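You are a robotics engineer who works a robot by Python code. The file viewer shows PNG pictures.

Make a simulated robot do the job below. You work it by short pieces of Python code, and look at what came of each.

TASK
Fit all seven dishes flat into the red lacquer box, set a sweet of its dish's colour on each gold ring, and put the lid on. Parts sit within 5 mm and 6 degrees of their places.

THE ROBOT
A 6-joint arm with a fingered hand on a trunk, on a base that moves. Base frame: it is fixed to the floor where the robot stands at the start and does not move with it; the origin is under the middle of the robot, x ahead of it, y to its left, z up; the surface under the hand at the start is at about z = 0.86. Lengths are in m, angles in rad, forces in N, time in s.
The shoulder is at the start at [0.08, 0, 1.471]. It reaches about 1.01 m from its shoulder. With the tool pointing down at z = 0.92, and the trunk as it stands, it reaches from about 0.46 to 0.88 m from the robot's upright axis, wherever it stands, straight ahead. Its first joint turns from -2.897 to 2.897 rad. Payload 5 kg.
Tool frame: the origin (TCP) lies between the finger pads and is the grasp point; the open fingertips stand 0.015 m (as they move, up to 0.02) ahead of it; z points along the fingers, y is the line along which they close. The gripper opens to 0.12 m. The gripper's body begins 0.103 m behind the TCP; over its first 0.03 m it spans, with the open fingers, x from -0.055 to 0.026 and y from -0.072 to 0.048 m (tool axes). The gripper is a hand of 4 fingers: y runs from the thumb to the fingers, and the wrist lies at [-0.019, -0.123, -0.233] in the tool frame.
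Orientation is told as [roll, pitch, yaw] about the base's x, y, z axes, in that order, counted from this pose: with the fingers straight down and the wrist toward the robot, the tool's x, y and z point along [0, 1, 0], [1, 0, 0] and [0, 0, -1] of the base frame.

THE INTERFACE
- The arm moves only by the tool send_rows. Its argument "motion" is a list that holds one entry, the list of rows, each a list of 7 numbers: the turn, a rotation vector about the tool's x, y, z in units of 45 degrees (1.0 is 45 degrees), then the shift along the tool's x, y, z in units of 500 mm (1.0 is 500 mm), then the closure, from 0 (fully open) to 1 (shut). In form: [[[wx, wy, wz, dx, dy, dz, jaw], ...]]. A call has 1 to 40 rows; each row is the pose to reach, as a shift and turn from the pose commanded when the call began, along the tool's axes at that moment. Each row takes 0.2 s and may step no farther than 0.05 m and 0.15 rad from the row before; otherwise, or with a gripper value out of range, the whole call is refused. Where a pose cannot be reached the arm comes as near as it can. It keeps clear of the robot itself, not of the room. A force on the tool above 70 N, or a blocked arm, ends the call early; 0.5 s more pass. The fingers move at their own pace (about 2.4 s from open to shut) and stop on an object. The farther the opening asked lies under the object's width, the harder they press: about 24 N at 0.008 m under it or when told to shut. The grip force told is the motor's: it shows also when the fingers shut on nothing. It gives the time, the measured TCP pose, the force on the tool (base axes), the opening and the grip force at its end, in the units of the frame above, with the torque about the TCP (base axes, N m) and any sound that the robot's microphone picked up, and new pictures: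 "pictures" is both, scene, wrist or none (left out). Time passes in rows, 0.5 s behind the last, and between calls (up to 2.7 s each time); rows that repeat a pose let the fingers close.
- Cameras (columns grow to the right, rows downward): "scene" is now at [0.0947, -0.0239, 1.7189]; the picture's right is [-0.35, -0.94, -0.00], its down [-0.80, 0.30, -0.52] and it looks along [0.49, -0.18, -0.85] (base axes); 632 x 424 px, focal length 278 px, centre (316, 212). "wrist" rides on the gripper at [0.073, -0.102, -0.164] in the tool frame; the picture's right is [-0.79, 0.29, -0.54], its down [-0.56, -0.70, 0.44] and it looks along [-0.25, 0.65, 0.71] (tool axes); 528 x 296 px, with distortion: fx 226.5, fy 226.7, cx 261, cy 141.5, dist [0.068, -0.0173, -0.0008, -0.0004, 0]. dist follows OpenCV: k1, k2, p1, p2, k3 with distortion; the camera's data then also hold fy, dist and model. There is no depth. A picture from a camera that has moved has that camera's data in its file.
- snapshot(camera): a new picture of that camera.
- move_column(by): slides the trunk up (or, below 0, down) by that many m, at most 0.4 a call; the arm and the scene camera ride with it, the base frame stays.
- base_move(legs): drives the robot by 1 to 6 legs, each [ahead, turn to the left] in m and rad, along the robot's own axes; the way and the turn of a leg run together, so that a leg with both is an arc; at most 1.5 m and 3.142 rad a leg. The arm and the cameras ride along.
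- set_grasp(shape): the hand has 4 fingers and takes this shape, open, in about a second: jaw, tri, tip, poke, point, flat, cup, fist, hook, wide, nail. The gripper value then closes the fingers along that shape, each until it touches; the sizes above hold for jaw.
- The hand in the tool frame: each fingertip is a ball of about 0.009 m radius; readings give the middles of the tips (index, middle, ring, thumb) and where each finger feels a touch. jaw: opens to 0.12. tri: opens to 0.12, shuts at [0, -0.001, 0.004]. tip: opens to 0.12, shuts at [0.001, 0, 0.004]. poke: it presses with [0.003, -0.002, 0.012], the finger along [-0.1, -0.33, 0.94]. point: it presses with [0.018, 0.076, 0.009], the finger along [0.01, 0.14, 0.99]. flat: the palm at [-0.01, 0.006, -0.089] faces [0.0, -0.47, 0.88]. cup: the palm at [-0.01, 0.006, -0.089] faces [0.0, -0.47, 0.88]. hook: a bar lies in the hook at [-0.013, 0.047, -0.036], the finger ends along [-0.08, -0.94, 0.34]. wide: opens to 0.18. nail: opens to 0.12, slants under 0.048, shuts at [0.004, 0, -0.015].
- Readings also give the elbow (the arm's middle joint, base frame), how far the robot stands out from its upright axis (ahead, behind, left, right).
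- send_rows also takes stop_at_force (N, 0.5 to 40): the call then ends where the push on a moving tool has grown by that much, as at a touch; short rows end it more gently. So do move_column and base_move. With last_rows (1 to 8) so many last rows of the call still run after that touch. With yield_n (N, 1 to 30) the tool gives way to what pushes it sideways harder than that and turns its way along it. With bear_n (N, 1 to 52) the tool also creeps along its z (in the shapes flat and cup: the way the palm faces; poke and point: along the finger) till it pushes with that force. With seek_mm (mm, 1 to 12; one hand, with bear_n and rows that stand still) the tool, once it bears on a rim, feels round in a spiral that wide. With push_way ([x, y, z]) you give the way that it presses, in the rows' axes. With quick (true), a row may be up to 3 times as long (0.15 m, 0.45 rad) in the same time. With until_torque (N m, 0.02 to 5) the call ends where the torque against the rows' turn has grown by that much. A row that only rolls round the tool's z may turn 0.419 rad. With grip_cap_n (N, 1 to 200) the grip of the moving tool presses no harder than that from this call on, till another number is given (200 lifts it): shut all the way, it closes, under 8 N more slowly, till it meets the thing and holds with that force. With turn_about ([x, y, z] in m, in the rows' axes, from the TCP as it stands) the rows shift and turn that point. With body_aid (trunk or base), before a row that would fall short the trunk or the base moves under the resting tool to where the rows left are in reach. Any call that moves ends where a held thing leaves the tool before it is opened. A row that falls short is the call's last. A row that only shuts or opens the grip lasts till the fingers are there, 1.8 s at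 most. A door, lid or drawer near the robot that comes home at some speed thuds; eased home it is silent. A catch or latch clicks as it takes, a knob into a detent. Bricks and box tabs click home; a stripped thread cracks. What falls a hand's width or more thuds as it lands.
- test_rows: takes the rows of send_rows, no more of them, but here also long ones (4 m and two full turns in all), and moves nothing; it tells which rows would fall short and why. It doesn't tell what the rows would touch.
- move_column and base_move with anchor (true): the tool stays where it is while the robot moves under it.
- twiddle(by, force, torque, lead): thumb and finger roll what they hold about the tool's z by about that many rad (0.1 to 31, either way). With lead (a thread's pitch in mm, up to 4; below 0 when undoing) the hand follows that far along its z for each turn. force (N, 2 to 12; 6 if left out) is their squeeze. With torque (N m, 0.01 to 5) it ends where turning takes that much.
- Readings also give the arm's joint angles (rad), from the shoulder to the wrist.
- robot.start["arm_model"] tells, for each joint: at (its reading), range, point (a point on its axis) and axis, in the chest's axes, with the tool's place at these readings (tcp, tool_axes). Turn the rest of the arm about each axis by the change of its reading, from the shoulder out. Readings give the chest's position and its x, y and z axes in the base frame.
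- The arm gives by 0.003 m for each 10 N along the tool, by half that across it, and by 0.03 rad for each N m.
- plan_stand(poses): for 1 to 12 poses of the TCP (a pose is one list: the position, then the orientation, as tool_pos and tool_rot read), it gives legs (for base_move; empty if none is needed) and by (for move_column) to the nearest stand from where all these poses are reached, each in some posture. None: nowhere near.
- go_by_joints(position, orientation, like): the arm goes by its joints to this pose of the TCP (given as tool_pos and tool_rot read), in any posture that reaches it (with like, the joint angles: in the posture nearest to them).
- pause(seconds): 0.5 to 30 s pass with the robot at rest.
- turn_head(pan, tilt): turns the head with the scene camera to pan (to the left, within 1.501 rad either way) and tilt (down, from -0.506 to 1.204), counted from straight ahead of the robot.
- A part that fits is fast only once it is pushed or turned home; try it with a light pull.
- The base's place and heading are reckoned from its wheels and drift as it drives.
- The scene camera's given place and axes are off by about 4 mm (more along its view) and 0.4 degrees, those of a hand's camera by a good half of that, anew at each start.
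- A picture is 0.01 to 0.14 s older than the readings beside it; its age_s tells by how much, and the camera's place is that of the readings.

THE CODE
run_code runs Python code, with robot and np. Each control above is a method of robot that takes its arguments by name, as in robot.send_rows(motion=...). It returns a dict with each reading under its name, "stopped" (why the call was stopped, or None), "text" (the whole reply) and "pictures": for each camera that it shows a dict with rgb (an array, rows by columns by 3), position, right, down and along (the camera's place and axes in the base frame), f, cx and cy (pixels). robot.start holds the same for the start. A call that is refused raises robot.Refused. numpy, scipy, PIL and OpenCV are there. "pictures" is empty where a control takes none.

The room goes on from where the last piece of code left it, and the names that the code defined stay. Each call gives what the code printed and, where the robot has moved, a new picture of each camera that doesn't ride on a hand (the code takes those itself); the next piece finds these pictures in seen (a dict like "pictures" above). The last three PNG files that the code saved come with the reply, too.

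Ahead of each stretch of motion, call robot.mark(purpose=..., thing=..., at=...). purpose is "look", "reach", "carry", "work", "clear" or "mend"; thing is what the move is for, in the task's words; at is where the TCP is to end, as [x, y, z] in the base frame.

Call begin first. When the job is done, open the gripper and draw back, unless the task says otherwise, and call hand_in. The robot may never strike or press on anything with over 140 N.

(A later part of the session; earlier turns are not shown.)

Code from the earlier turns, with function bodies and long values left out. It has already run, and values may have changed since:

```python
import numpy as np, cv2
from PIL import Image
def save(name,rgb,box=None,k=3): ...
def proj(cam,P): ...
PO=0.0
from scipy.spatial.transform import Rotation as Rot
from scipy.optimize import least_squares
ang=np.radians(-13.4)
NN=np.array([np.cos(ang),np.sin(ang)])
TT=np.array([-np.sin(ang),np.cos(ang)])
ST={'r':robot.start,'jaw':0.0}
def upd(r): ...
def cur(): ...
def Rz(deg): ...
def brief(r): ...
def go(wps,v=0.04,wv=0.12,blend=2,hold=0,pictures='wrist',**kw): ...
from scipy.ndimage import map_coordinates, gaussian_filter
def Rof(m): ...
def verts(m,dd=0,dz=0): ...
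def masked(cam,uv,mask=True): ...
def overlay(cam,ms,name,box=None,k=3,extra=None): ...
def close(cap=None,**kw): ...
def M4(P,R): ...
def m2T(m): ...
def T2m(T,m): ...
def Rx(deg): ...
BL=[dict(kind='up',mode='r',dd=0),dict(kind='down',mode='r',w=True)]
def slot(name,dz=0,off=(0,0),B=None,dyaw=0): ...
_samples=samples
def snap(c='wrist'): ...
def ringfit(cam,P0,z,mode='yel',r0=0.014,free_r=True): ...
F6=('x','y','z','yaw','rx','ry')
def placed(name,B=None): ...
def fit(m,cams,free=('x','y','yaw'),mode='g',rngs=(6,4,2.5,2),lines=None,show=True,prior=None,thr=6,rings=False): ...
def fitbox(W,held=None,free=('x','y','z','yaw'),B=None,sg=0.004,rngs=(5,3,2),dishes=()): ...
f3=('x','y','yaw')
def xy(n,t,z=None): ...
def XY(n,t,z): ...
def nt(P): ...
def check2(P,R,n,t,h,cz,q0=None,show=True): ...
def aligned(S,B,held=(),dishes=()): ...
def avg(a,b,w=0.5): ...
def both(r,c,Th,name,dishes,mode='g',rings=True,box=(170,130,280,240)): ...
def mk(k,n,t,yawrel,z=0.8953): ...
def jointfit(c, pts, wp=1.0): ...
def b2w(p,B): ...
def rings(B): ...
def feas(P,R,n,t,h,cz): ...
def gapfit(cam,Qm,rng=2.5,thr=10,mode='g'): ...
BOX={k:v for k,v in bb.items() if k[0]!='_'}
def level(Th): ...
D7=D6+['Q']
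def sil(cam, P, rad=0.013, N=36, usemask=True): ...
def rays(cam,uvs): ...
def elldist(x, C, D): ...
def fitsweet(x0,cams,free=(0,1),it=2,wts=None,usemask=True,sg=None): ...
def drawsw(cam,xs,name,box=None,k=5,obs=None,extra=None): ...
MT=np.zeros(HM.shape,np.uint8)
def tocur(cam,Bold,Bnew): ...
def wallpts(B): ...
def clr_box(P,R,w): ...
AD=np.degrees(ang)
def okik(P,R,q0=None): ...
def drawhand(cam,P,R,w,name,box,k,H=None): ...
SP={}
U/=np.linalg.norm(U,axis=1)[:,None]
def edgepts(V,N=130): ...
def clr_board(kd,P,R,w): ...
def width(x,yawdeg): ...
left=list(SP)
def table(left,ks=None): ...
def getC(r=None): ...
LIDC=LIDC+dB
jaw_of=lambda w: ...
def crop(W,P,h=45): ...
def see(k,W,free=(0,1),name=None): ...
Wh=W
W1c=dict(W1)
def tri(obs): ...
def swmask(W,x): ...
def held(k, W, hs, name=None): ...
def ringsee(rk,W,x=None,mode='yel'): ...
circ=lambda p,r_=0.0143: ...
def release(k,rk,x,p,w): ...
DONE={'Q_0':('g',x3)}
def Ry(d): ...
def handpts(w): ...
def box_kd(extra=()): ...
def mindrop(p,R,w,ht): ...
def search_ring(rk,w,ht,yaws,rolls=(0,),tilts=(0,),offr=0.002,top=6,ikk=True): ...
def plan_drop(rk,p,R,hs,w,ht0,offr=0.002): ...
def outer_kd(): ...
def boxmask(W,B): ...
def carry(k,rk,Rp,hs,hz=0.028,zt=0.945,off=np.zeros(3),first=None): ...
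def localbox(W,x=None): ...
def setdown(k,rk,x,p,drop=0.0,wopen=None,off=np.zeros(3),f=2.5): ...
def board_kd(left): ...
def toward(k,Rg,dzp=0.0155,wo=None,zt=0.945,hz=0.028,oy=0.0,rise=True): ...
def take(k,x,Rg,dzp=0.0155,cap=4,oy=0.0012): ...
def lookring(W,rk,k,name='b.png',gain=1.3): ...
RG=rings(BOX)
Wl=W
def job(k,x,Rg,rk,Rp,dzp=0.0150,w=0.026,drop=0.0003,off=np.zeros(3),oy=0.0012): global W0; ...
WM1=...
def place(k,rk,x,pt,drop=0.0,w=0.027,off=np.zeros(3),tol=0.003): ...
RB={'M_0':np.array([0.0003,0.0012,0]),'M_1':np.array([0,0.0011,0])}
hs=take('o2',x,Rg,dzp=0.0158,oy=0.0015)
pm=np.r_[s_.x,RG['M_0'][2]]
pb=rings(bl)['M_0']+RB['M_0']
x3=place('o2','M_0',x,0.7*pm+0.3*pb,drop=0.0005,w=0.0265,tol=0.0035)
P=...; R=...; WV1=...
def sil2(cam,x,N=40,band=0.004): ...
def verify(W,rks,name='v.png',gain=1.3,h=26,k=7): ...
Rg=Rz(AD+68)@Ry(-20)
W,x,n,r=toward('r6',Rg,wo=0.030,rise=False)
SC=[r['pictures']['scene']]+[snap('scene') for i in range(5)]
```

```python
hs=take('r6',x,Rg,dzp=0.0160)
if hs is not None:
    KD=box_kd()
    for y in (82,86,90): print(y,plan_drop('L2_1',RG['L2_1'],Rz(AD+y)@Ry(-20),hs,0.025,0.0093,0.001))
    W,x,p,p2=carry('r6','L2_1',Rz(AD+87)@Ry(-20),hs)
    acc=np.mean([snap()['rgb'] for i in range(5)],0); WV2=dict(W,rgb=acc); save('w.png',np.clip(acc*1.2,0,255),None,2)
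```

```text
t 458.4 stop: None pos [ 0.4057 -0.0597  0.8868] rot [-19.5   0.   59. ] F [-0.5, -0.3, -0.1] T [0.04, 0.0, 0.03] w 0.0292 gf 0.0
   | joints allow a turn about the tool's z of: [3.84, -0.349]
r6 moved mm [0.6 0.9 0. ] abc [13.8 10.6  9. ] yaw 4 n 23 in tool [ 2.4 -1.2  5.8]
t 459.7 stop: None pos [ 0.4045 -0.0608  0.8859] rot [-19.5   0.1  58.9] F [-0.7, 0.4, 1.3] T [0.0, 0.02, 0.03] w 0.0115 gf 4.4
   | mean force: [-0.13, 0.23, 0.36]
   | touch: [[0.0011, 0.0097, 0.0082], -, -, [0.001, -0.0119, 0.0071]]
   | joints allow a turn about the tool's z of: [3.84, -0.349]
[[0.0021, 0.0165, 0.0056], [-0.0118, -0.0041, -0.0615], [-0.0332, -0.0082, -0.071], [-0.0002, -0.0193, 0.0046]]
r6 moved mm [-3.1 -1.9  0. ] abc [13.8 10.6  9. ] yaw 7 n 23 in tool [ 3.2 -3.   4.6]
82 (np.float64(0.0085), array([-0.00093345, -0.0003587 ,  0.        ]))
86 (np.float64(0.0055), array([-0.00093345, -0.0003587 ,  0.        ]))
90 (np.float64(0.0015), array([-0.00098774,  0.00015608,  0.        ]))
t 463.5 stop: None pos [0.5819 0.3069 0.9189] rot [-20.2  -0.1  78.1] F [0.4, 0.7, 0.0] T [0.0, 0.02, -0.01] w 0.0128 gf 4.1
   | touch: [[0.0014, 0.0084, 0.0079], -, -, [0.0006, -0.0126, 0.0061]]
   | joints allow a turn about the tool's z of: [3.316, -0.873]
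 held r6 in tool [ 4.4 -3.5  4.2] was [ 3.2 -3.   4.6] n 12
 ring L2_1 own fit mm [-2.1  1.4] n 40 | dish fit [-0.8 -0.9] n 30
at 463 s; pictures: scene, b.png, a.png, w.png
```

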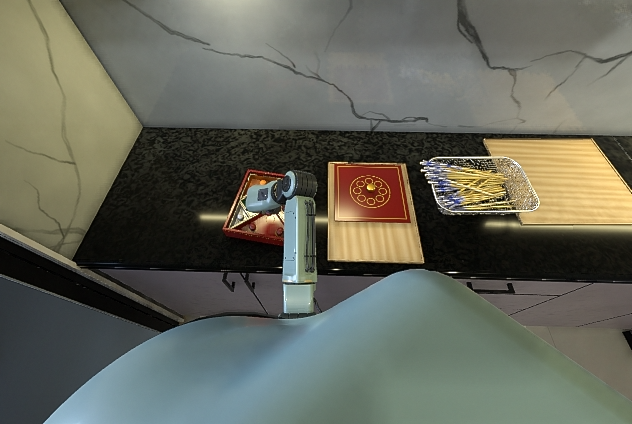

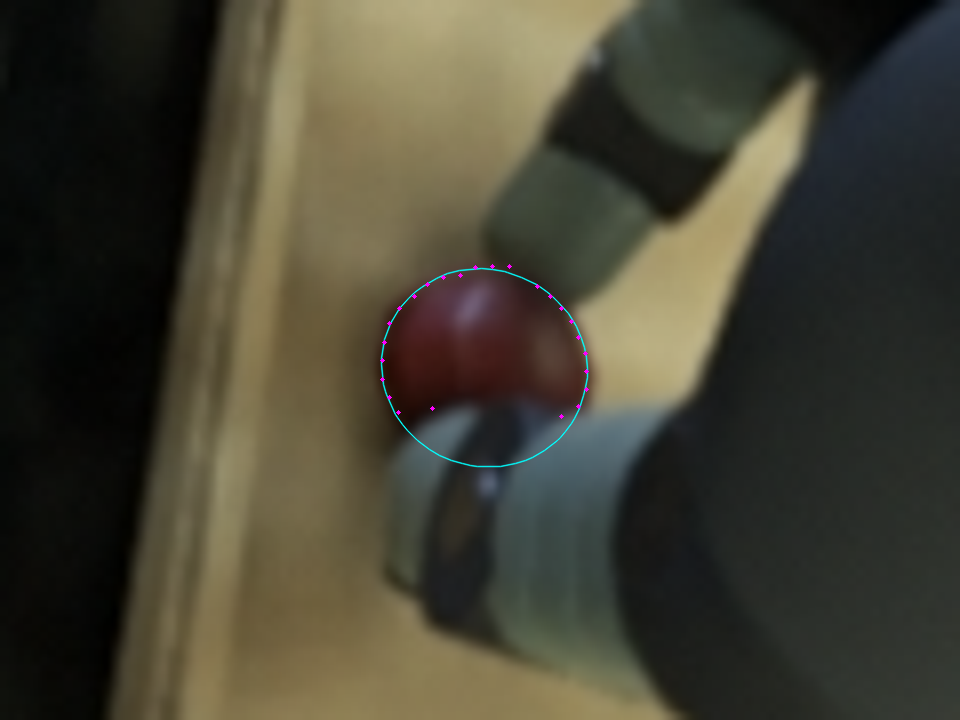

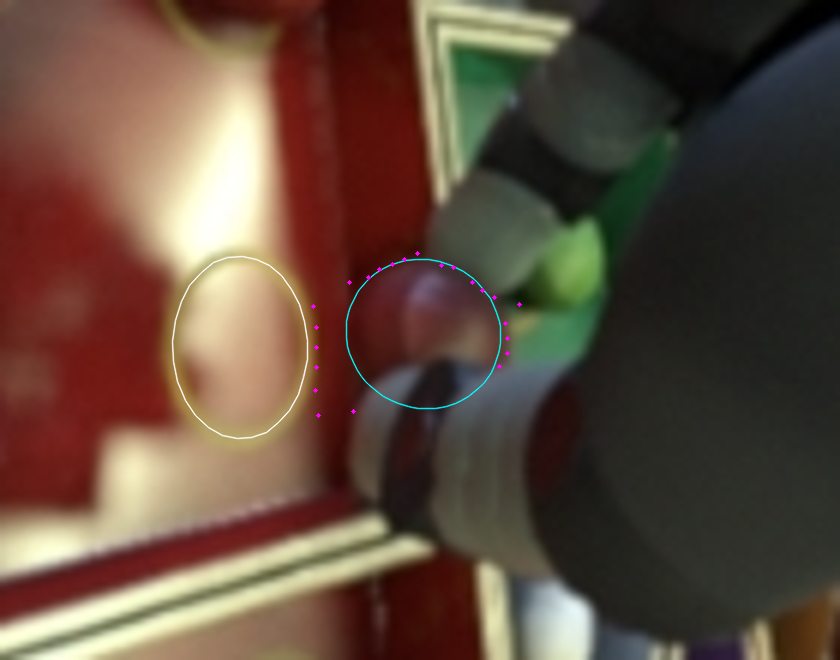

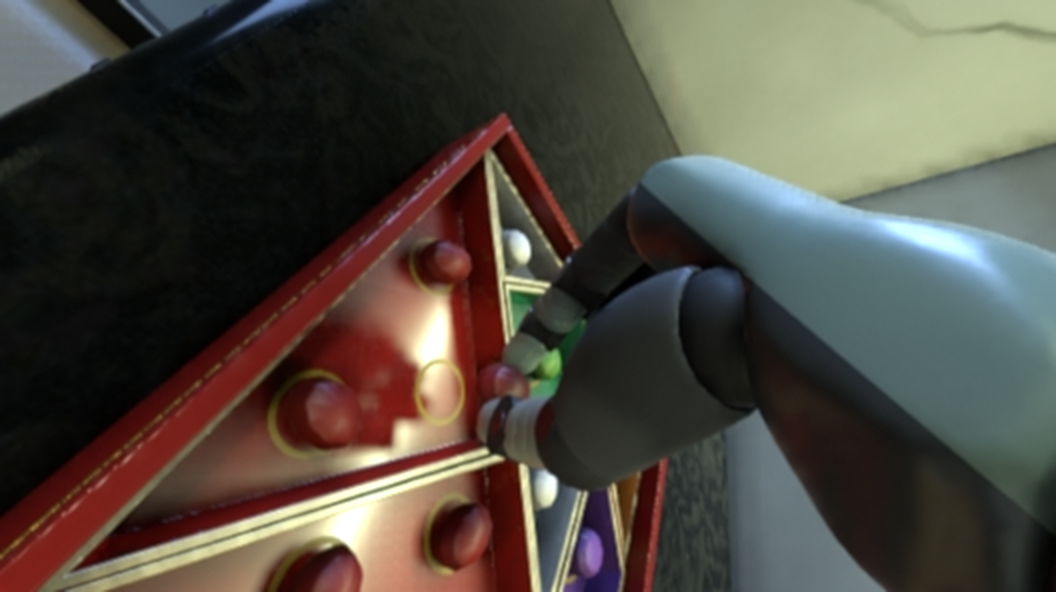

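```python
P,R=W0=cur(); xz=(P+R@hs[0])[2]; x[:3]=P+R@np.array([0.0022,-0.0020,0.0065]); x[2]=xz
x3=place('r6','L2_1',x,0.7*p+0.3*p2,drop=0.001,w=0.025,off=xy(-0.0005,0,0),tol=0.0035); print(left)
```

```text
t 465.0 stop: None pos [0.575  0.3051 0.8927] rot [-20.2  -0.1  78.1] F [0.2, -0.1, 0.2] T [0.0, 0.0, 0.02] w 0.0112 gf 4.1
   | touch: [[0.0013, 0.0099, 0.0084], -, -, [0.0011, -0.0104, 0.0069]]
   | joints allow a turn about the tool's z of: [3.491, -1.047]
 held r6 in tool [ 6.7 -4.1  3.3] was [ 1.7 -2.   5.1] n 14
 over ring mm [-7.3 -1.8  1.5]
B {'x': 0.6176, 'y': 0.2871, 'yaw': -18.31} mad 0.57 good 56 [[3, 1, 0], [13, 10, 13], [11, 0, 2], [10, 0, 0, 15], [24, 0, 15], [0, 5, 2], [0, 0, 0, 1]]
 same-picture error mm [-0.2  2.3] height 1.5 ring pts 7 [0.1 3. ]
t 466.7 stop: None pos [0.5753 0.3058 0.8931] rot [-20.3  -0.2  78.2] F [-0.1, 2.1, -0.4] T [0.03, 0.0, -0.01] w 0.0286 gf 0.0
   | mean force: [-0.01, 0.86, -0.01]
   | touch: [-, -, -, [-0.007, -0.0305, 0.006]]
   | joints allow a turn about the tool's z of: [3.491, -1.047]
 released: off ring mm [-4.1  4. ] n 8
[]
at 467 s; pictures: scene, a.png
```

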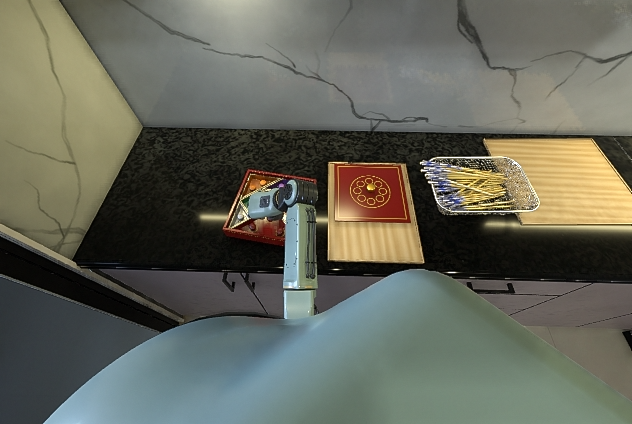

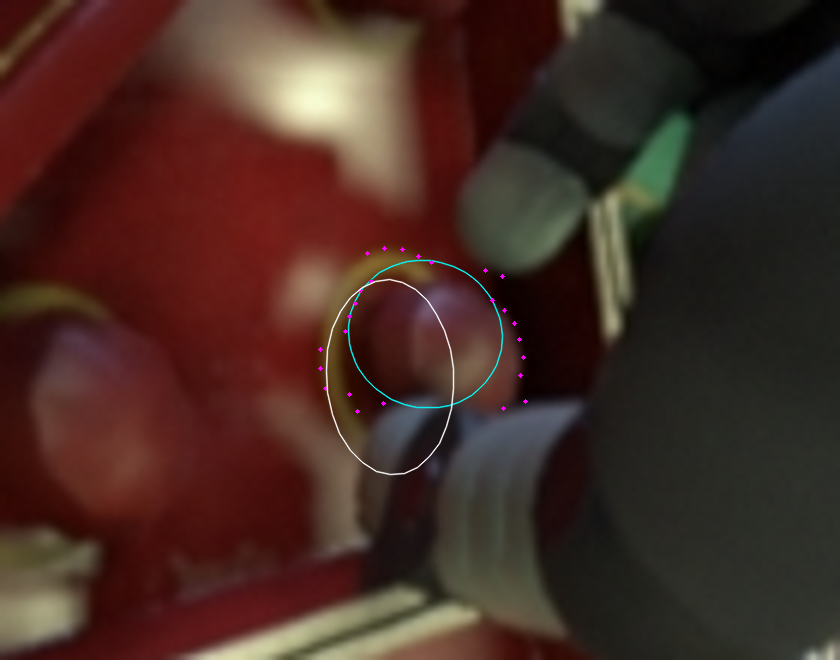

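```python
Wc=getC(); P,R=cur(); cp=(Wc['position']-P)@R; cA=R.T@np.array([Wc['right'],Wc['down'],Wc['along']]).T
def camat(P,R): c=dict(Wc); c['position']=P+R@cp; c['right'],c['down'],c['along']=(R@cA).T; return c
RGa=np.array(list(RG.values())); th=np.linspace(0,6.28,8); ringpts=(RGa[:,None]+0.018*np.c_[np.cos(th),np.sin(th),0*th][None]+[0,0,0.005]).reshape(-1,3)
res=[]
for n_ in np.arange(0.56,0.80,0.03):
 for t_ in np.arange(0.18,0.42,0.03):
  for z_ in (0.97,1.0,1.03,1.06):
   for y in (0,15,30,45,60):
    for ti in (0,-10,-20):
        Pv=XY(n_,t_,z_); Rv=Rz(AD+y)@Rx(ti); c=camat(Pv,Rv)
        if masked(c,proj(c,ringpts)).all():
            d=RGa-c['position']; ob=np.degrees(np.arctan2(np.hypot(d[:,0],d[:,1]),-d[:,2])); res.append((ob.max()+100*(z_-0.97)+0.2*abs(ti),round(n_,2),round(t_,2),z_,y,ti,round(ob.max()),round(ob.mean())))
res.sort(); k_=0
for e in res:
    if okik(XY(*e[1:4]),Rz(AD+e[4])@Rx(e[5]))[0]: print(e); k_+=1
    if k_>9: break
```

```text
(np.float64(42.24516686627867), np.float64(0.65), np.float64(0.33), 1.03, 60, 0, 36, 23)
(np.float64(42.51872195836487), np.float64(0.62), np.float64(0.3), 1.0, 30, 0, 40, 26)
(np.float64(42.570933720445026), np.float64(0.65), np.float64(0.3), 1.0, 45, 0, 40, 26)
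(np.float64(42.76117950387129), np.float64(0.62), np.float64(0.3), 1.03, 30, 0, 37, 24)
(np.float64(42.81218201026406), np.float64(0.65), np.float64(0.3), 1.03, 45, 0, 37, 24)
(np.float64(42.817441724552204), np.float64(0.65), np.float64(0.33), 1.06, 60, 0, 34, 22)
(np.float64(43.31820079256494), np.float64(0.62), np.float64(0.3), 1.06, 30, 0, 34, 22)
(np.float64(43.36773676077146), np.float64(0.65), np.float64(0.3), 1.06, 45, 0, 34, 22)
(np.float64(43.570631857321565), np.float64(0.59), np.float64(0.3), 1.03, 15, 0, 38, 25)
(np.float64(43.9996481433473), np.float64(0.56), np.float64(0.3), 1.0, 0, 0, 41, 28)
at 467 s; pictures: none, as the robot has not moved
```

```python
Pv=XY(0.645,0.305,1.0); Rv=Rz(AD+42)
robot.mark(purpose='clear',thing='red sweet',at=[float(v) for v in Pv])
r=go([(P+[0,0,0.012]+xy(-0.002,0.001,0),R,None,0.012),(P+[0,0,0.035]+xy(-0.003,0,0),R,None,0.025),(Pv,Rv,jaw_of(0.033),0.04)],wv=0.14,hold=1)
W=getC(r); acc=np.mean([snap()['rgb'] for i in range(10)],0); WV3=dict(W,rgb=acc)
save('w.png',np.clip(acc*1.2,0,255),(0,50,300,296),4)
verify(WV3,list(DONE)[:9],'v1.png',h=20,k=9); verify(WV3,list(DONE)[9:],'v2.png',h=20,k=9); save('w.png',np.clip(acc*1.2,0,255),(0,50,300,296),4)
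```

```text
t 469.6 stop: None pos [0.6553 0.2063 0.9988] rot [-0.1  0.2 32.7] F [-0.5, 0.2, 0.4] T [-0.02, -0.02, 0.03] w 0.0321 gf 0.2
   | joints allow a turn about the tool's z of: [2.094, -1.222]
B {'x': 0.6213, 'y': 0.2899, 'yaw': -18.84} mad 0.32 good 320 [[18, 20, 15], [20, 24, 2], [24, 19, 24], [24, 10, 14, 24], [23, 24, 24], [24, 16, 24], [24, 24, 24, 24]]
Q_0 off mm (n,t) [1.2 0.1] |1.2| ring pts 25 [-0.1 -0.7] outline 34
L2_2 off mm (n,t) [ 0.4 -0.6] |0.7| ring pts 28 [ 0.7 -0.1] outline 35
S2_0 off mm (n,t) [-1.1 -0.3] |1.2| ring pts 20 [-1.  -1.3] outline 31
S1_0 off mm (n,t) [1.6 2.1] |2.6| ring pts 20 [ 0.  -0.2] outline 34
P_0 off mm (n,t) [-1.8 -1. ] |2.1| ring pts 15 [2.8 1.8] outline 31
L2_0 off mm (n,t) [0.1 0. ] |0.1| ring pts 22 [ 0.4 -0.3] outline 25
P_1 off mm (n,t) [-2.3  1.6] |2.8| ring pts 13 [ 1.5 -1.3] outline 27
L1_2 off mm (n,t) [-1.8  0.2] |1.8| ring pts 17 [-0.5  1.2] outline 36
L1_1 off mm (n,t) [-0.8 -0.4] |0.9| ring pts 21 [-0.3  1.4] outline 31
B {'x': 0.6213, 'y': 0.2899, 'yaw': -18.84} mad 0.32 good 320 [[18, 20, 15], [20, 24, 2], [24, 19, 24], [24, 10, 14, 24], [23, 24, 24], [24, 16, 24], [24, 24, 24, 24]]
L1_0 off mm (n,t) [-0.7 -0.8] |1.1| ring pts 30 [-0.2  1.1] outline 25
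M_1 off mm (n,t) [-1.5 -0.4] |1.6| ring pts 20 [0. 0.] outline 27
M_0 off mm (n,t) [ 0.3 -0.4] |0.5| ring pts 17 [0. 0.] outline 31
L2_1 off mm (n,t) [-0.2 -1.5] |1.5| ring pts 19 [ 0.6 -0.2] outline 29
at 470 s; pictures: scene, t.tmp.png, v2.png, w.png
```

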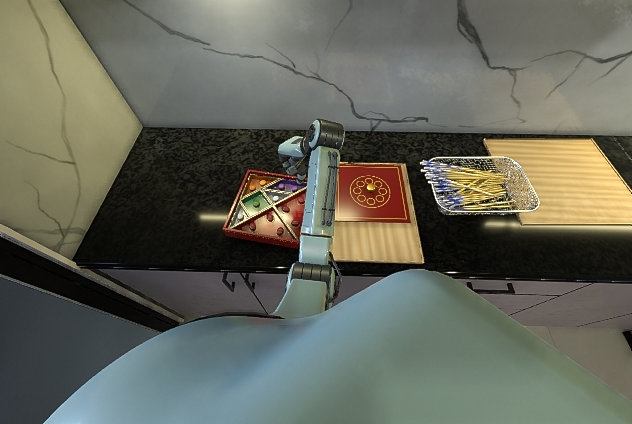

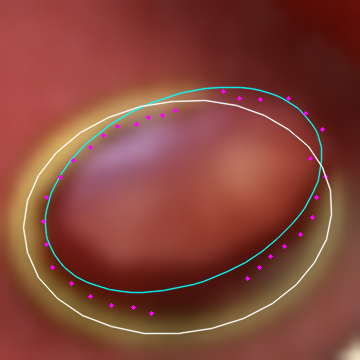

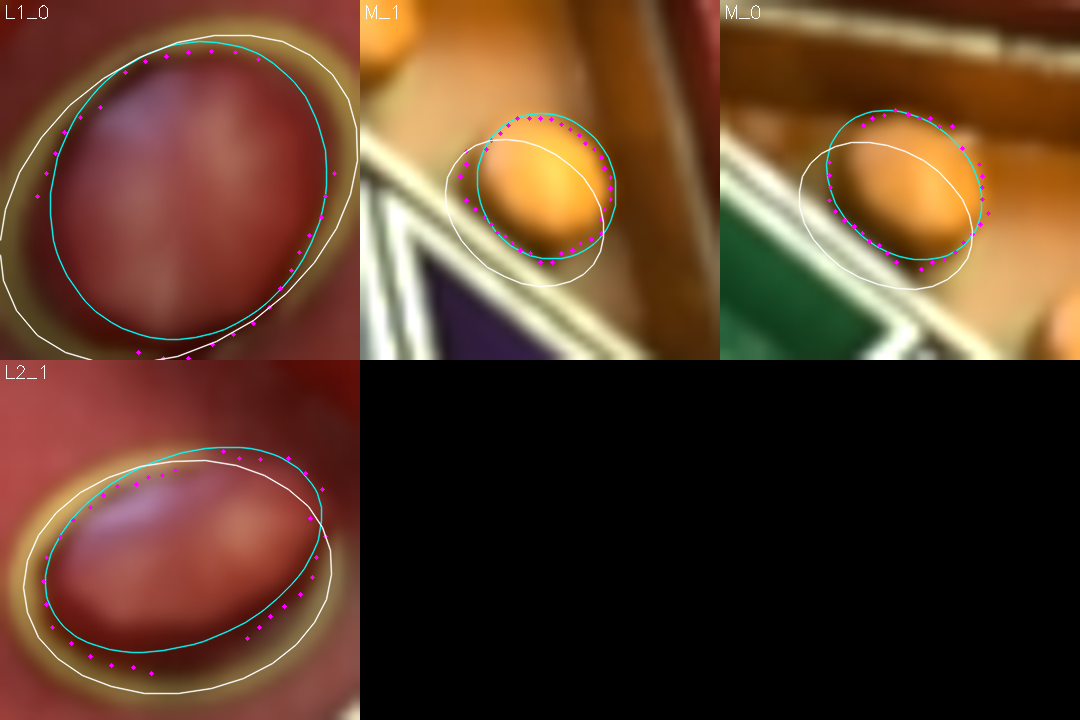

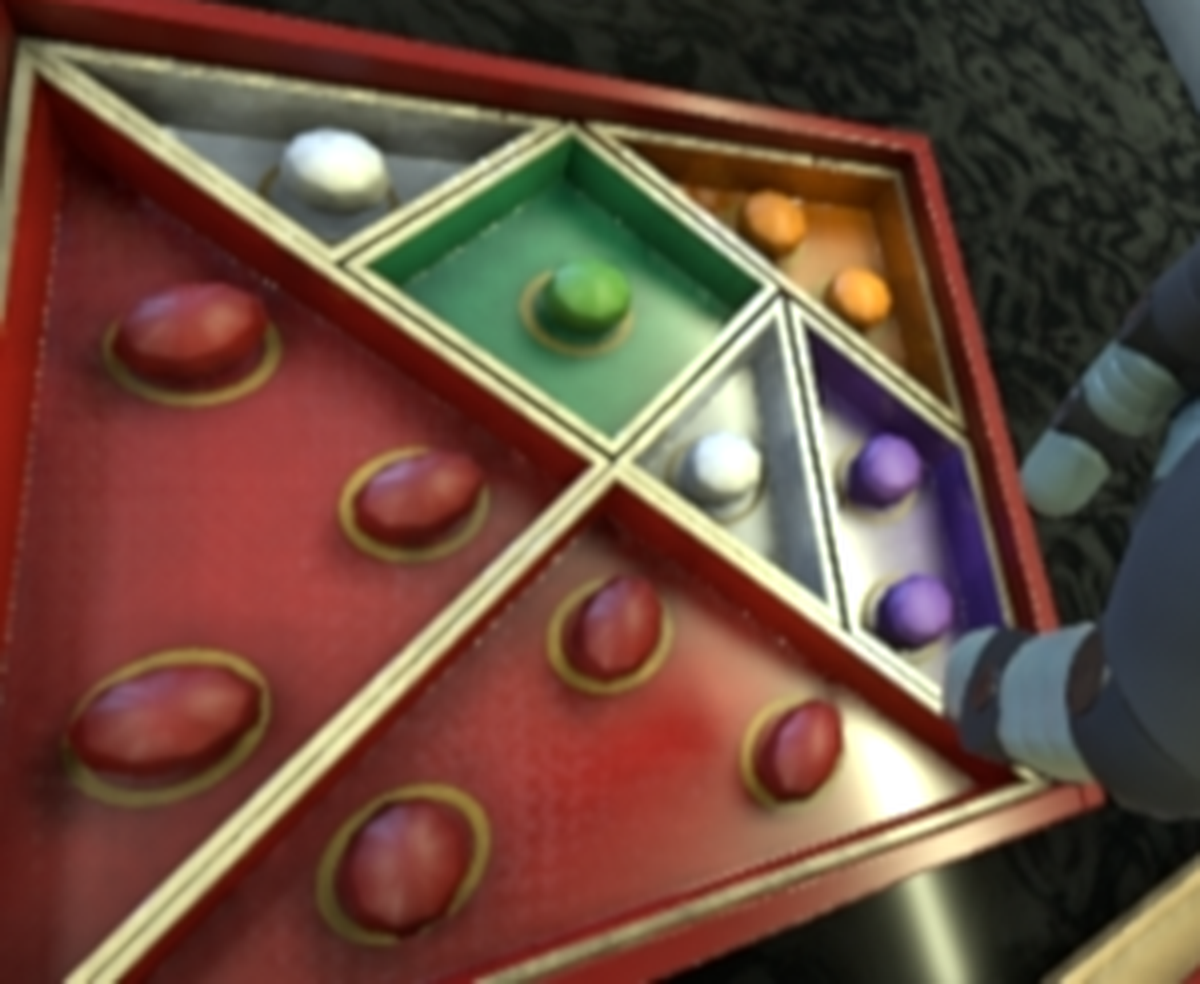

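```python
verify(WV3,list(DONE)[:9],'v1.png',h=20,k=9)
b3=fitbox(WV3,[],dishes=D7); print(BL); print({k:v for k,v in BOX.items()})
for n_ in D7:
    m=fit(placed(n_,b3),[WV3],f3,mode='g',rngs=(1.5,1.2),thr=10,show=False,prior=dict(x=.003,y=.003,yaw=.03)); e=verts(m)-verts(slot(n_,B=b3,dyaw=-90 if n_=='Q' else 0)); print(n_,'worst corner %.1f mm'%(1000*np.linalg.norm(e[:,:2],axis=1).max()),m['_n'])
def sq(m,h,dz=0): return np.array([[-h,-h,dz],[h,-h,dz],[h,h,dz],[-h,h,dz]])@Rof(m).T+[m['x'],m['y'],m['z']]
def cir(m,r_,dz=0,N=60,c=(0,0)):
    th=np.linspace(0,2*np.pi,N,endpoint=False); R=Rof(m)
    return np.c_[c[0]+r_*np.cos(th),c[1]+r_*np.sin(th),0*th+dz]@R.T+[m['x'],m['y'],m['z']],np.c_[-np.sin(th),np.cos(th),0*th]@R.T,np.zeros(N,int)
LL=[dict(kind='ridge',mode='g',thr=12,wid=0.003,fn=lambda m:_samples(sq(m,m['hb']),None,40,0.03)),dict(kind='ridge',mode='g',thr=12,wid=0.002,fn=lambda m:cir(m,m['rc']))]
c0=LIDC.mean(0); LID=dict(k='Lid',x=c0[0],y=c0[1],z=0.8845,yaw=ang+np.radians(-0.7),hb=0.1145,rc=0.072,rx=0.,ry=0.)
Wh2=dict(Wh); Wh2['mask']=MT
LID=fit(LID,[Wl,Wh2,dict(W1c,mask=MT)],('x','y','z','yaw','hb','rc'),lines=LL,rngs=(6,4,2.5,1.5)); print(nt([LID['x'],LID['y']]),np.degrees(LID['yaw']-ang))
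overlay(Wl,[sq(LID,LID['hb']),sq(LID,0.127),sq(LID,0.127,-0.005)],'a.png',(70,0,330,190),5,extra=[np.array([LID['x'],LID['y'],LID['z']+d]) for d in (0,0.01,0.02,0.03)])
```

```text
B {'x': 0.6213, 'y': 0.2899, 'yaw': -18.84} mad 0.32 good 320 [[18, 20, 15], [20, 24, 2], [24, 19, 24], [24, 10, 14, 24], [23, 24, 24], [24, 16, 24], [24, 24, 24, 24]]
Q_0 off mm (n,t) [1.2 0.1] |1.2| ring pts 25 [-0.1 -0.7] outline 34
L2_2 off mm (n,t) [ 0.4 -0.6] |0.7| ring pts 28 [ 0.7 -0.1] outline 35
S2_0 off mm (n,t) [-1.1 -0.3] |1.2| ring pts 20 [-1.  -1.3] outline 31
S1_0 off mm (n,t) [1.6 2.1] |2.6| ring pts 20 [ 0.  -0.2] outline 34
P_0 off mm (n,t) [-1.8 -1. ] |2.1| ring pts 15 [2.8 1.8] outline 31
L2_0 off mm (n,t) [0.1 0. ] |0.1| ring pts 22 [ 0.4 -0.3] outline 25
P_1 off mm (n,t) [-2.3  1.6] |2.8| ring pts 13 [ 1.5 -1.3] outline 27
L1_2 off mm (n,t) [-1.8  0.2] |1.8| ring pts 17 [-0.5  1.2] outline 36
L1_1 off mm (n,t) [-0.8 -0.4] |0.9| ring pts 21 [-0.3  1.4] outline 31
B {'x': 0.6217, 'y': 0.291, 'z': 0.9075, 'yaw': -18.6} mad 0.48 good 369 [[26, 44, 58, 0], [28, 48, 59, 0], [18, 20, 15], [20, 24, 2], [24, 24, 24], [24, 10, 14, 24], [23, 24, 24], [24, 7, 24], [24, 24, 24, 24]]
[{'kind': 'up', 'mode': 'r', 'dd': 0}, {'kind': 'down', 'mode': 'r', 'w': True}]
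{'k': 'B', 'x': np.float64(0.62019011786565), 'y': np.float64(0.2894800192320939), 'z': 0.908, 'yaw': -0.3229540122305854, 'u': 0.0645, 'd': 0.0, 'w': 0.0082, 'h': 0.038}
L1 worst corner 0.1 mm 53
L2 worst corner 0.9 mm 46
M worst corner 1.3 mm 72
P worst corner 1.3 mm 72
S1 worst corner 1.1 mm 71
S2 worst corner 1.2 mm 72
Q worst corner 0.9 mm 96
Lid {'x': 0.6455, 'y': -0.059, 'z': 0.8797, 'yaw': -9.47, 'hb': 0.1147, 'rc': 0.0714} mad 0.11 good 259 [[20, 31, 29, 28], [60], [0, 6, 0, 9], [19], [31, 0, 18, 21], [6]]
[0.67805631 0.0416898 ] -0.4897543399026254
at 470 s; pictures: t.tmp.png, v1.png, a.png
```

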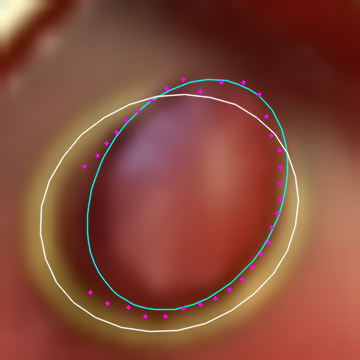

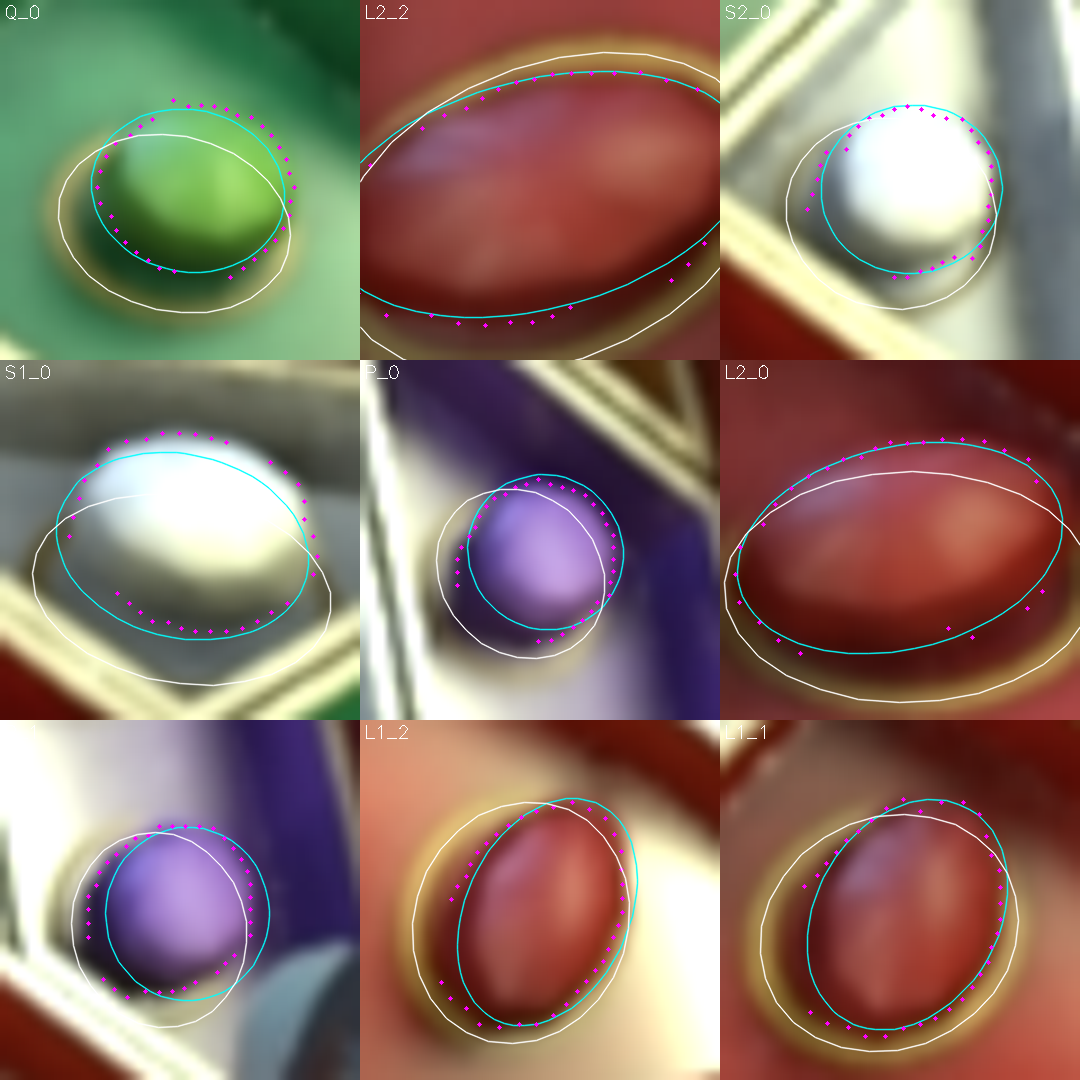

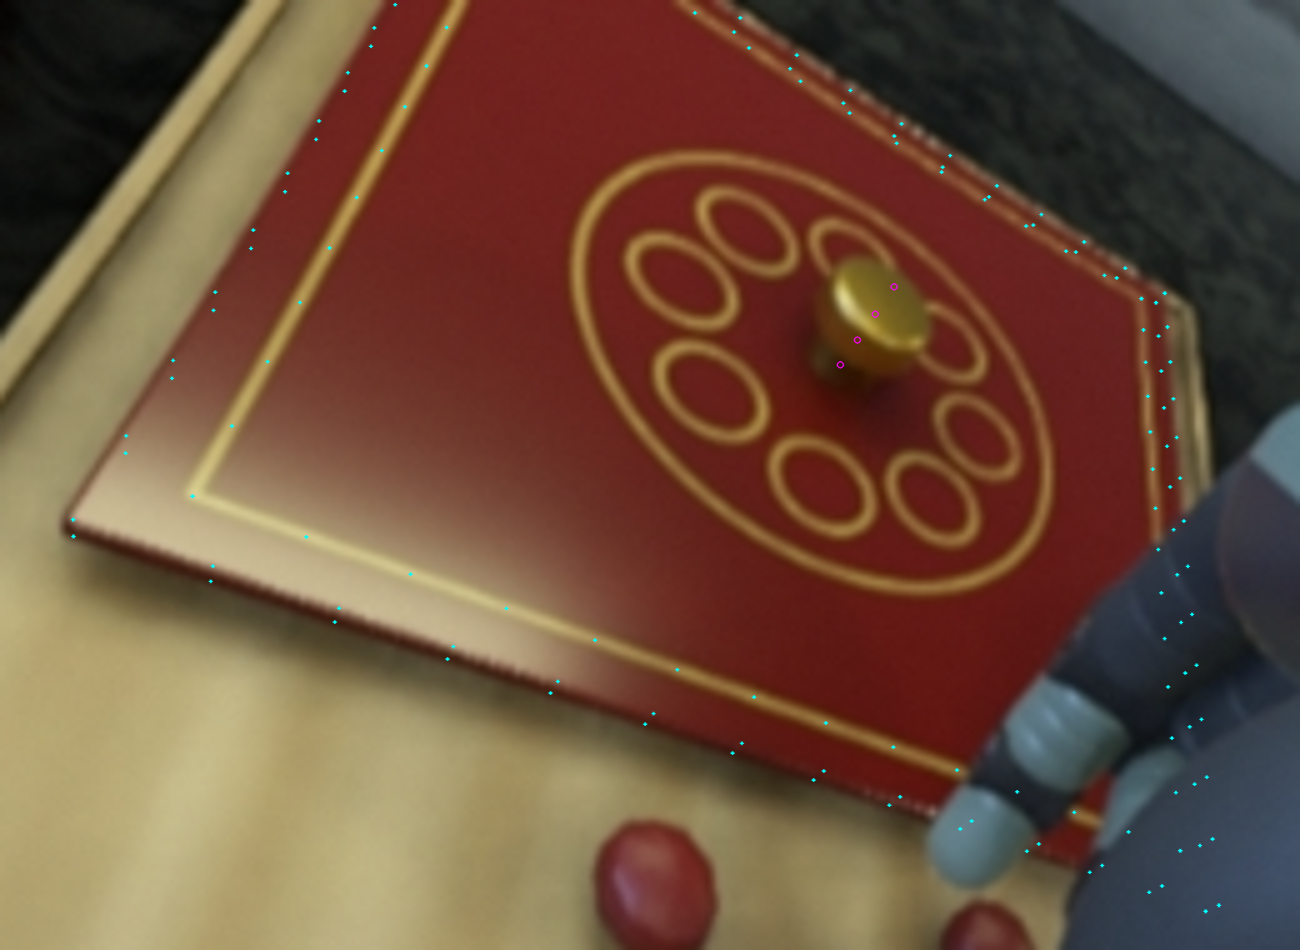

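```python
Pk=np.array([LID['x'],LID['y'],0.882+0.021]); Rk=Rz(np.degrees(LID['yaw'])+8); print(okik(Pk,Rk),okik(np.array([BOX['x'],BOX['y'],0.935]),Rz(np.degrees(BOX['yaw'])+8)))
robot.mark(purpose='reach',thing='lid',at=[float(v) for v in Pk])
r=upd(robot.set_grasp(shape='tri')); ST['jaw']=0.0; brief(r)
j=jaw_of(0.052)
r=go([(Pk+xy(0,0.05,0.065),Rk,j,0.04),(Pk+[0,0,0.035],Rk,j,0.02)],hold=1,pictures='both'); print(r['fingertips'])
W=getC(r); WL1=W
LID2=fit(LID,[W],('x','y','z','yaw'),lines=LL,rngs=(6,4,2.5,1.5))
LID3=fit(LID,[W,Wl,Wh2,dict(W1c,mask=MT),WV3,dict(WM1,mask=MT)],('x','y','z','yaw','hb','rc'),lines=LL,rngs=(5,3,2,1.5))
overlay(W,[sq(LID2,LID2['hb']),sq(LID2,0.1285),cir(LID2,0.0145,0.023,8)[0]],'a.png',None,2)
save('b.png',W['rgb'],(200,150,300,240),9)
```

```text
(np.True_, array([ 1.30890105,  0.549346  ,  0.        ,  1.21630221,  0.35496961,
       -1.22237148, -0.60261897])) (np.True_, array([ 0.62848866,  0.24979025,  0.        ,  1.78563338, -0.16002365,
       -1.40833085,  0.23873792]))
t 470.5 stop: None pos [0.6552 0.2063 0.9988] rot [-0.1  0.2 32.7] F [-0.6, -1.4, 0.6] T [-0.01, 0.0, 0.0] w 0.1151 gf 0.0
t 473.3 stop: None pos [ 0.6452 -0.0605  0.9391] rot [-0.1 -0.1 -1.1] F [-0.5, -0.6, -0.8] T [0.02, 0.03, -0.01] w 0.0533 gf 0.1
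   | joints allow a turn about the tool's z of: [2.094, -0.873]
[[0.0121, 0.0351, 0.0051], [-0.012, 0.0358, 0.0041], [-0.0336, -0.0073, -0.0651], [-0.0006, -0.0367, 0.0039]]
Lid {'x': 0.6448, 'y': -0.0603, 'z': 0.8794, 'yaw': -9.46} mad 0.10 good 114 [[7, 17, 39, 7], [44]]
Lid {'x': 0.6443, 'y': -0.0593, 'z': 0.8803, 'yaw': -9.4, 'hb': 0.1139, 'rc': 0.0709} mad 0.32 good 339 [[7, 17, 39, 7], [45], [20, 31, 24, 28], [60], [0, 6, 0, 9], [20], [31, 0, 18, 21], [6], [0, 2, 0, 0], [0], [6, 12, 7, 0], [33]]
at 473 s; pictures: scene, a.png, b.png
```

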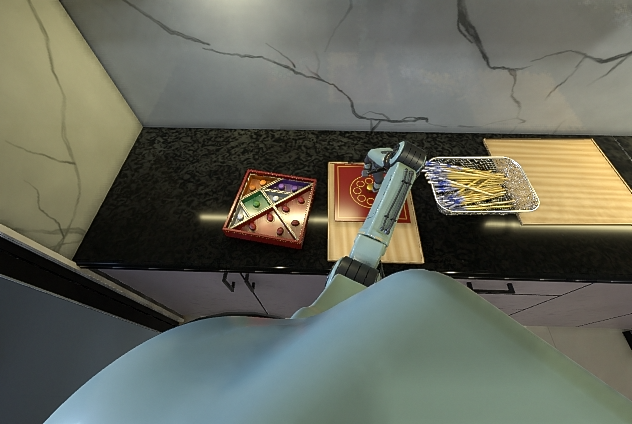

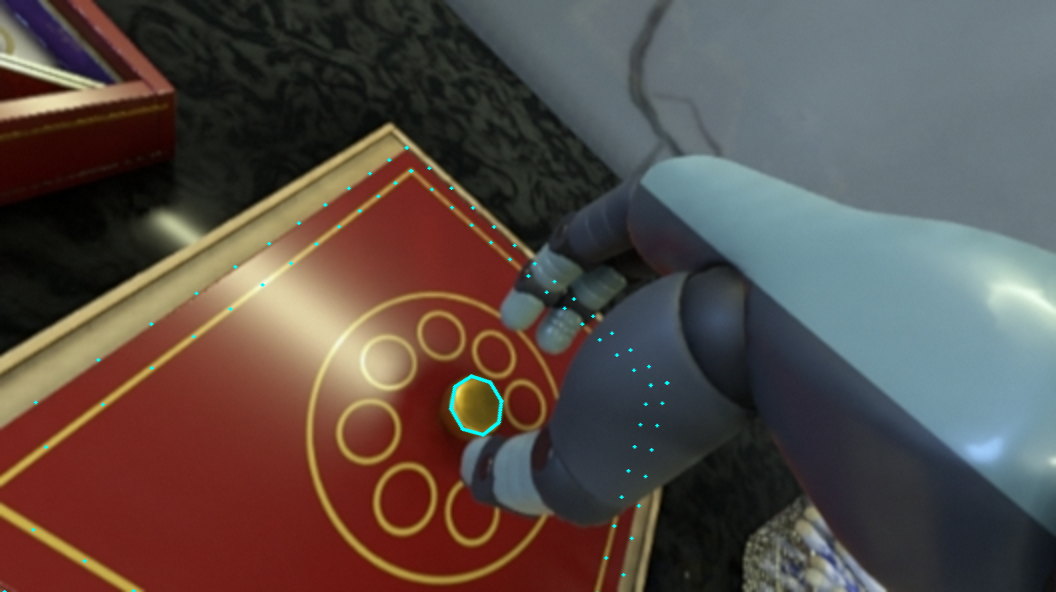

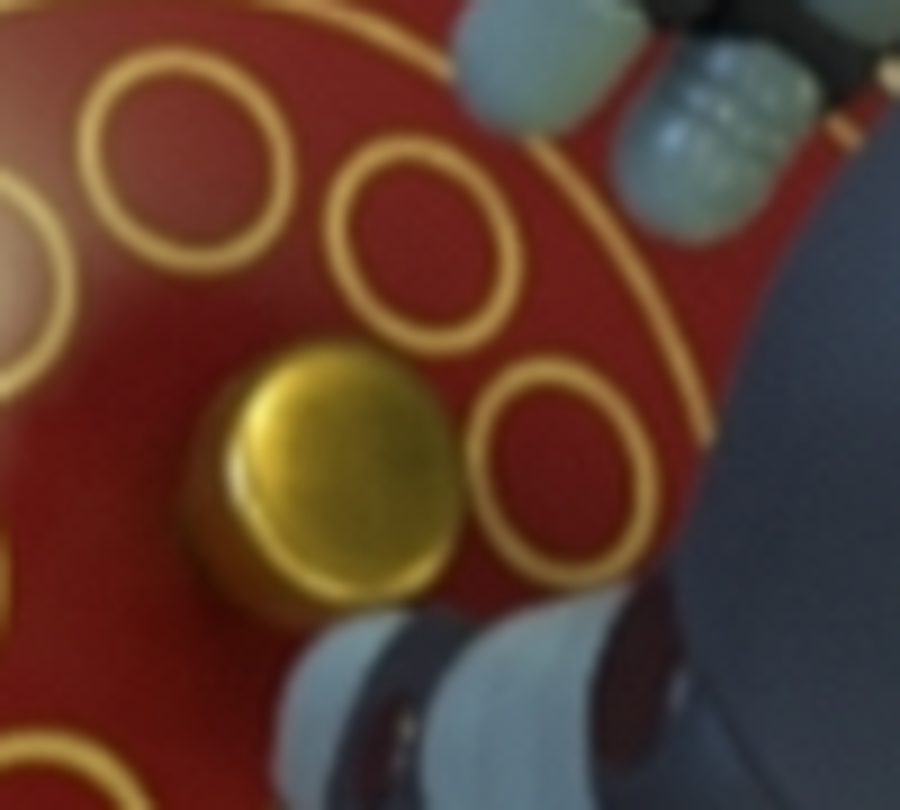

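```python
LID.update(hb=0.1142,rc=0.0711); LID2=fit(dict(LID,x=LID2['x'],y=LID2['y']),[W],('x','y','z','yaw'),lines=LL,rngs=(3,2,1.5))
Pk=np.array([LID2['x'],LID2['y'],0.9020])+Rk@np.array([0,-0.0008,0])
r=go([(Pk,Rk,jaw_of(0.042))],v=0.012,blend=1,stop_at_force=3)
W=getC(r); L4=fit(LID2,[W],('x','y','z','yaw'),lines=LL,rngs=(3,2,1.5)); e=(np.array([L4['x'],L4['y'],L4['z']])-cur()[0])@cur()[1]; print('lid centre in tool',np.round(e*1000,1))
if not r['stopped'] and np.hypot(*e[:2])<0.004:
    r=close(22); W=getC(r); L5=fit(L4,[W],F6,lines=LL,rngs=(3,2,1.5)); print('lid centre in tool',np.round((np.array([L5['x'],L5['y'],L5['z']])-cur()[0])@cur()[1]*1000,1))
    Thl=np.linalg.inv(M4(*cur()))@m2T(L5)
save('b.png',W['rgb'],(190,120,320,250),7)
```

```text
Lid {'x': 0.6443, 'y': -0.06, 'z': 0.8804, 'yaw': -9.45} mad 0.09 good 114 [[7, 17, 39, 7], [44]]
t 475.2 stop: None pos [ 0.6437 -0.059   0.9017] rot [ 0.   0.1 -1.7] F [-0.1, -0.7, 0.3] T [-0.02, -0.02, -0.01] w 0.0437 gf 0.0
   | joints allow a turn about the tool's z of: [2.094, -0.873]
Lid {'x': 0.6439, 'y': -0.0599, 'z': 0.8804, 'yaw': -9.47} mad 0.10 good 112 [[10, 17, 39, 6], [40]]
lid centre in tool [-0.9  0.3 21.3]
t 476.7 stop: None pos [ 0.644  -0.0589  0.9022] rot [-0.1  0.1 -1.7] F [-0.4, 0.1, 0.1] T [0.01, -0.01, -0.03] w 0.0201 gf 12.0
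   | mean force: [0.35, -0.11, -0.14]
   | touch: [[0.0066, 0.012, 0.0063], [-0.0077, 0.0119, 0.0057], -, [0.0004, -0.0159, 0.004]]
   | joints allow a turn about the tool's z of: [2.094, -0.873]
[[0.0105, 0.0172, 0.0047], [-0.0119, 0.0185, 0.0054], [-0.033, -0.0086, -0.0674], [0.0007, -0.0226, 0.0033]]
Lid {'x': 0.6438, 'y': -0.06, 'z': 0.8804, 'yaw': -9.46, 'rx': 0.2, 'ry': 0.13} mad 0.01 good 112 [[10, 17, 39, 6], [40]]
lid centre in tool [-1.  -0.1 21.8]
at 477 s; pictures: scene, b.png
```

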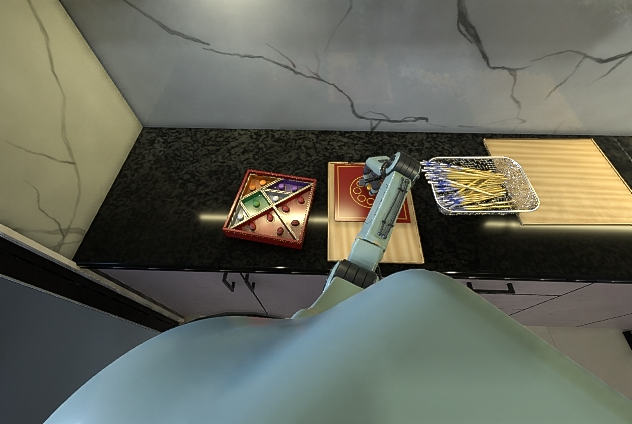

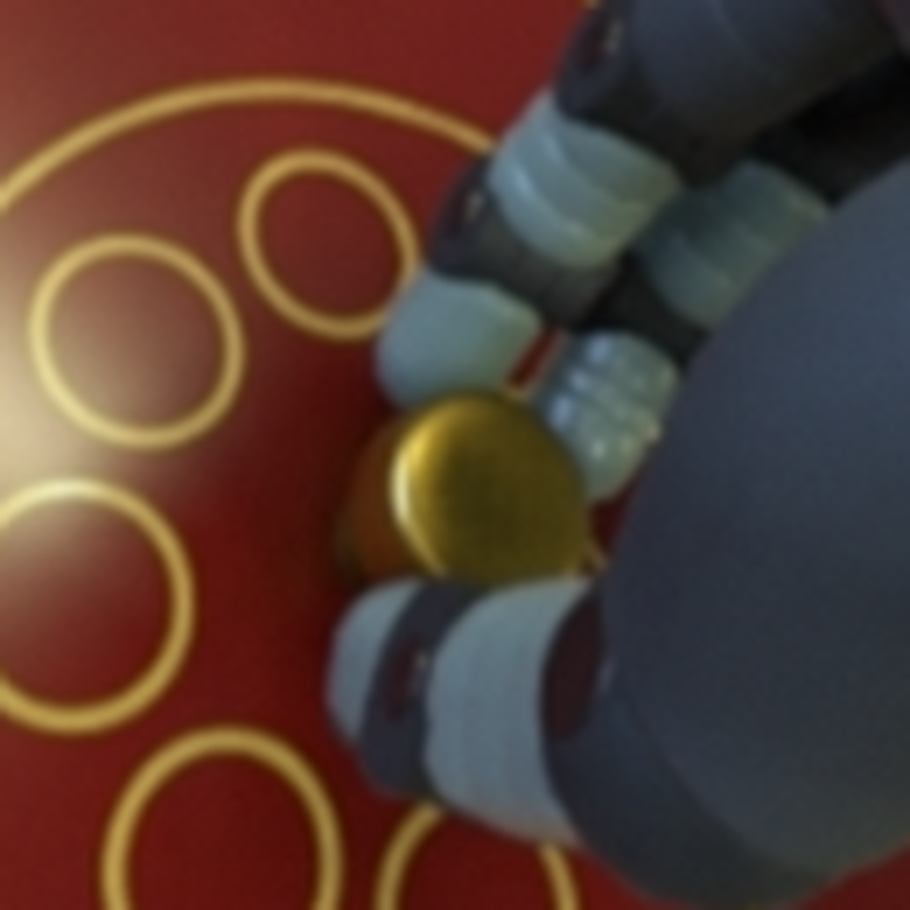

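```python
P,R=cur(); robot.mark(purpose='carry',thing='lid',at=[float(BOX['x']),float(BOX['y']),0.935])
r=go([(P+[0,0,0.008],R,None,0.004),(P+[0,0,0.022],R,None,0.012)],blend=1,hold=2); print(r['fingertips'])
W=getC(r); L6=fit(T2m(M4(*cur())@Thl,L5),[W],F6,lines=LL,rngs=(5,3,2,1.5)); print('lid centre in tool',np.round((np.array([L6['x'],L6['y'],L6['z']])-cur()[0])@cur()[1]*1000,1))
overlay(W,[sq(L6,L6['hb'])],'a.png',None,2)
```

```text
t 478.2 stop: None pos [ 0.6454 -0.0594  0.9241] rot [-0.1  0.1 -1.7] F [0.7, -0.9, -3.0] T [-0.01, -0.01, 0.01] w 0.0168 gf 22.2
   | mean force: [0.5, 0.26, -2.79]
   | touch: [[0.0086, 0.0111, 0.006], [-0.0084, 0.0126, 0.0052], -, [0.0003, -0.0139, 0.0038]]
   | joints allow a turn about the tool's z of: [2.094, -0.873]
[[0.0121, 0.0162, 0.0051], [-0.0123, 0.0167, 0.0046], [-0.0327, -0.0048, -0.078], [0.0001, -0.0208, 0.0028]]
Lid {'x': 0.6452, 'y': -0.0606, 'z': 0.9018, 'yaw': -8.59, 'rx': -0.41, 'ry': 1.35} mad 0.09 good 109 [[9, 17, 38, 5], [40]]
lid centre in tool [-1.2 -0.1 22.3]
at 478 s; pictures: scene, a.png
```

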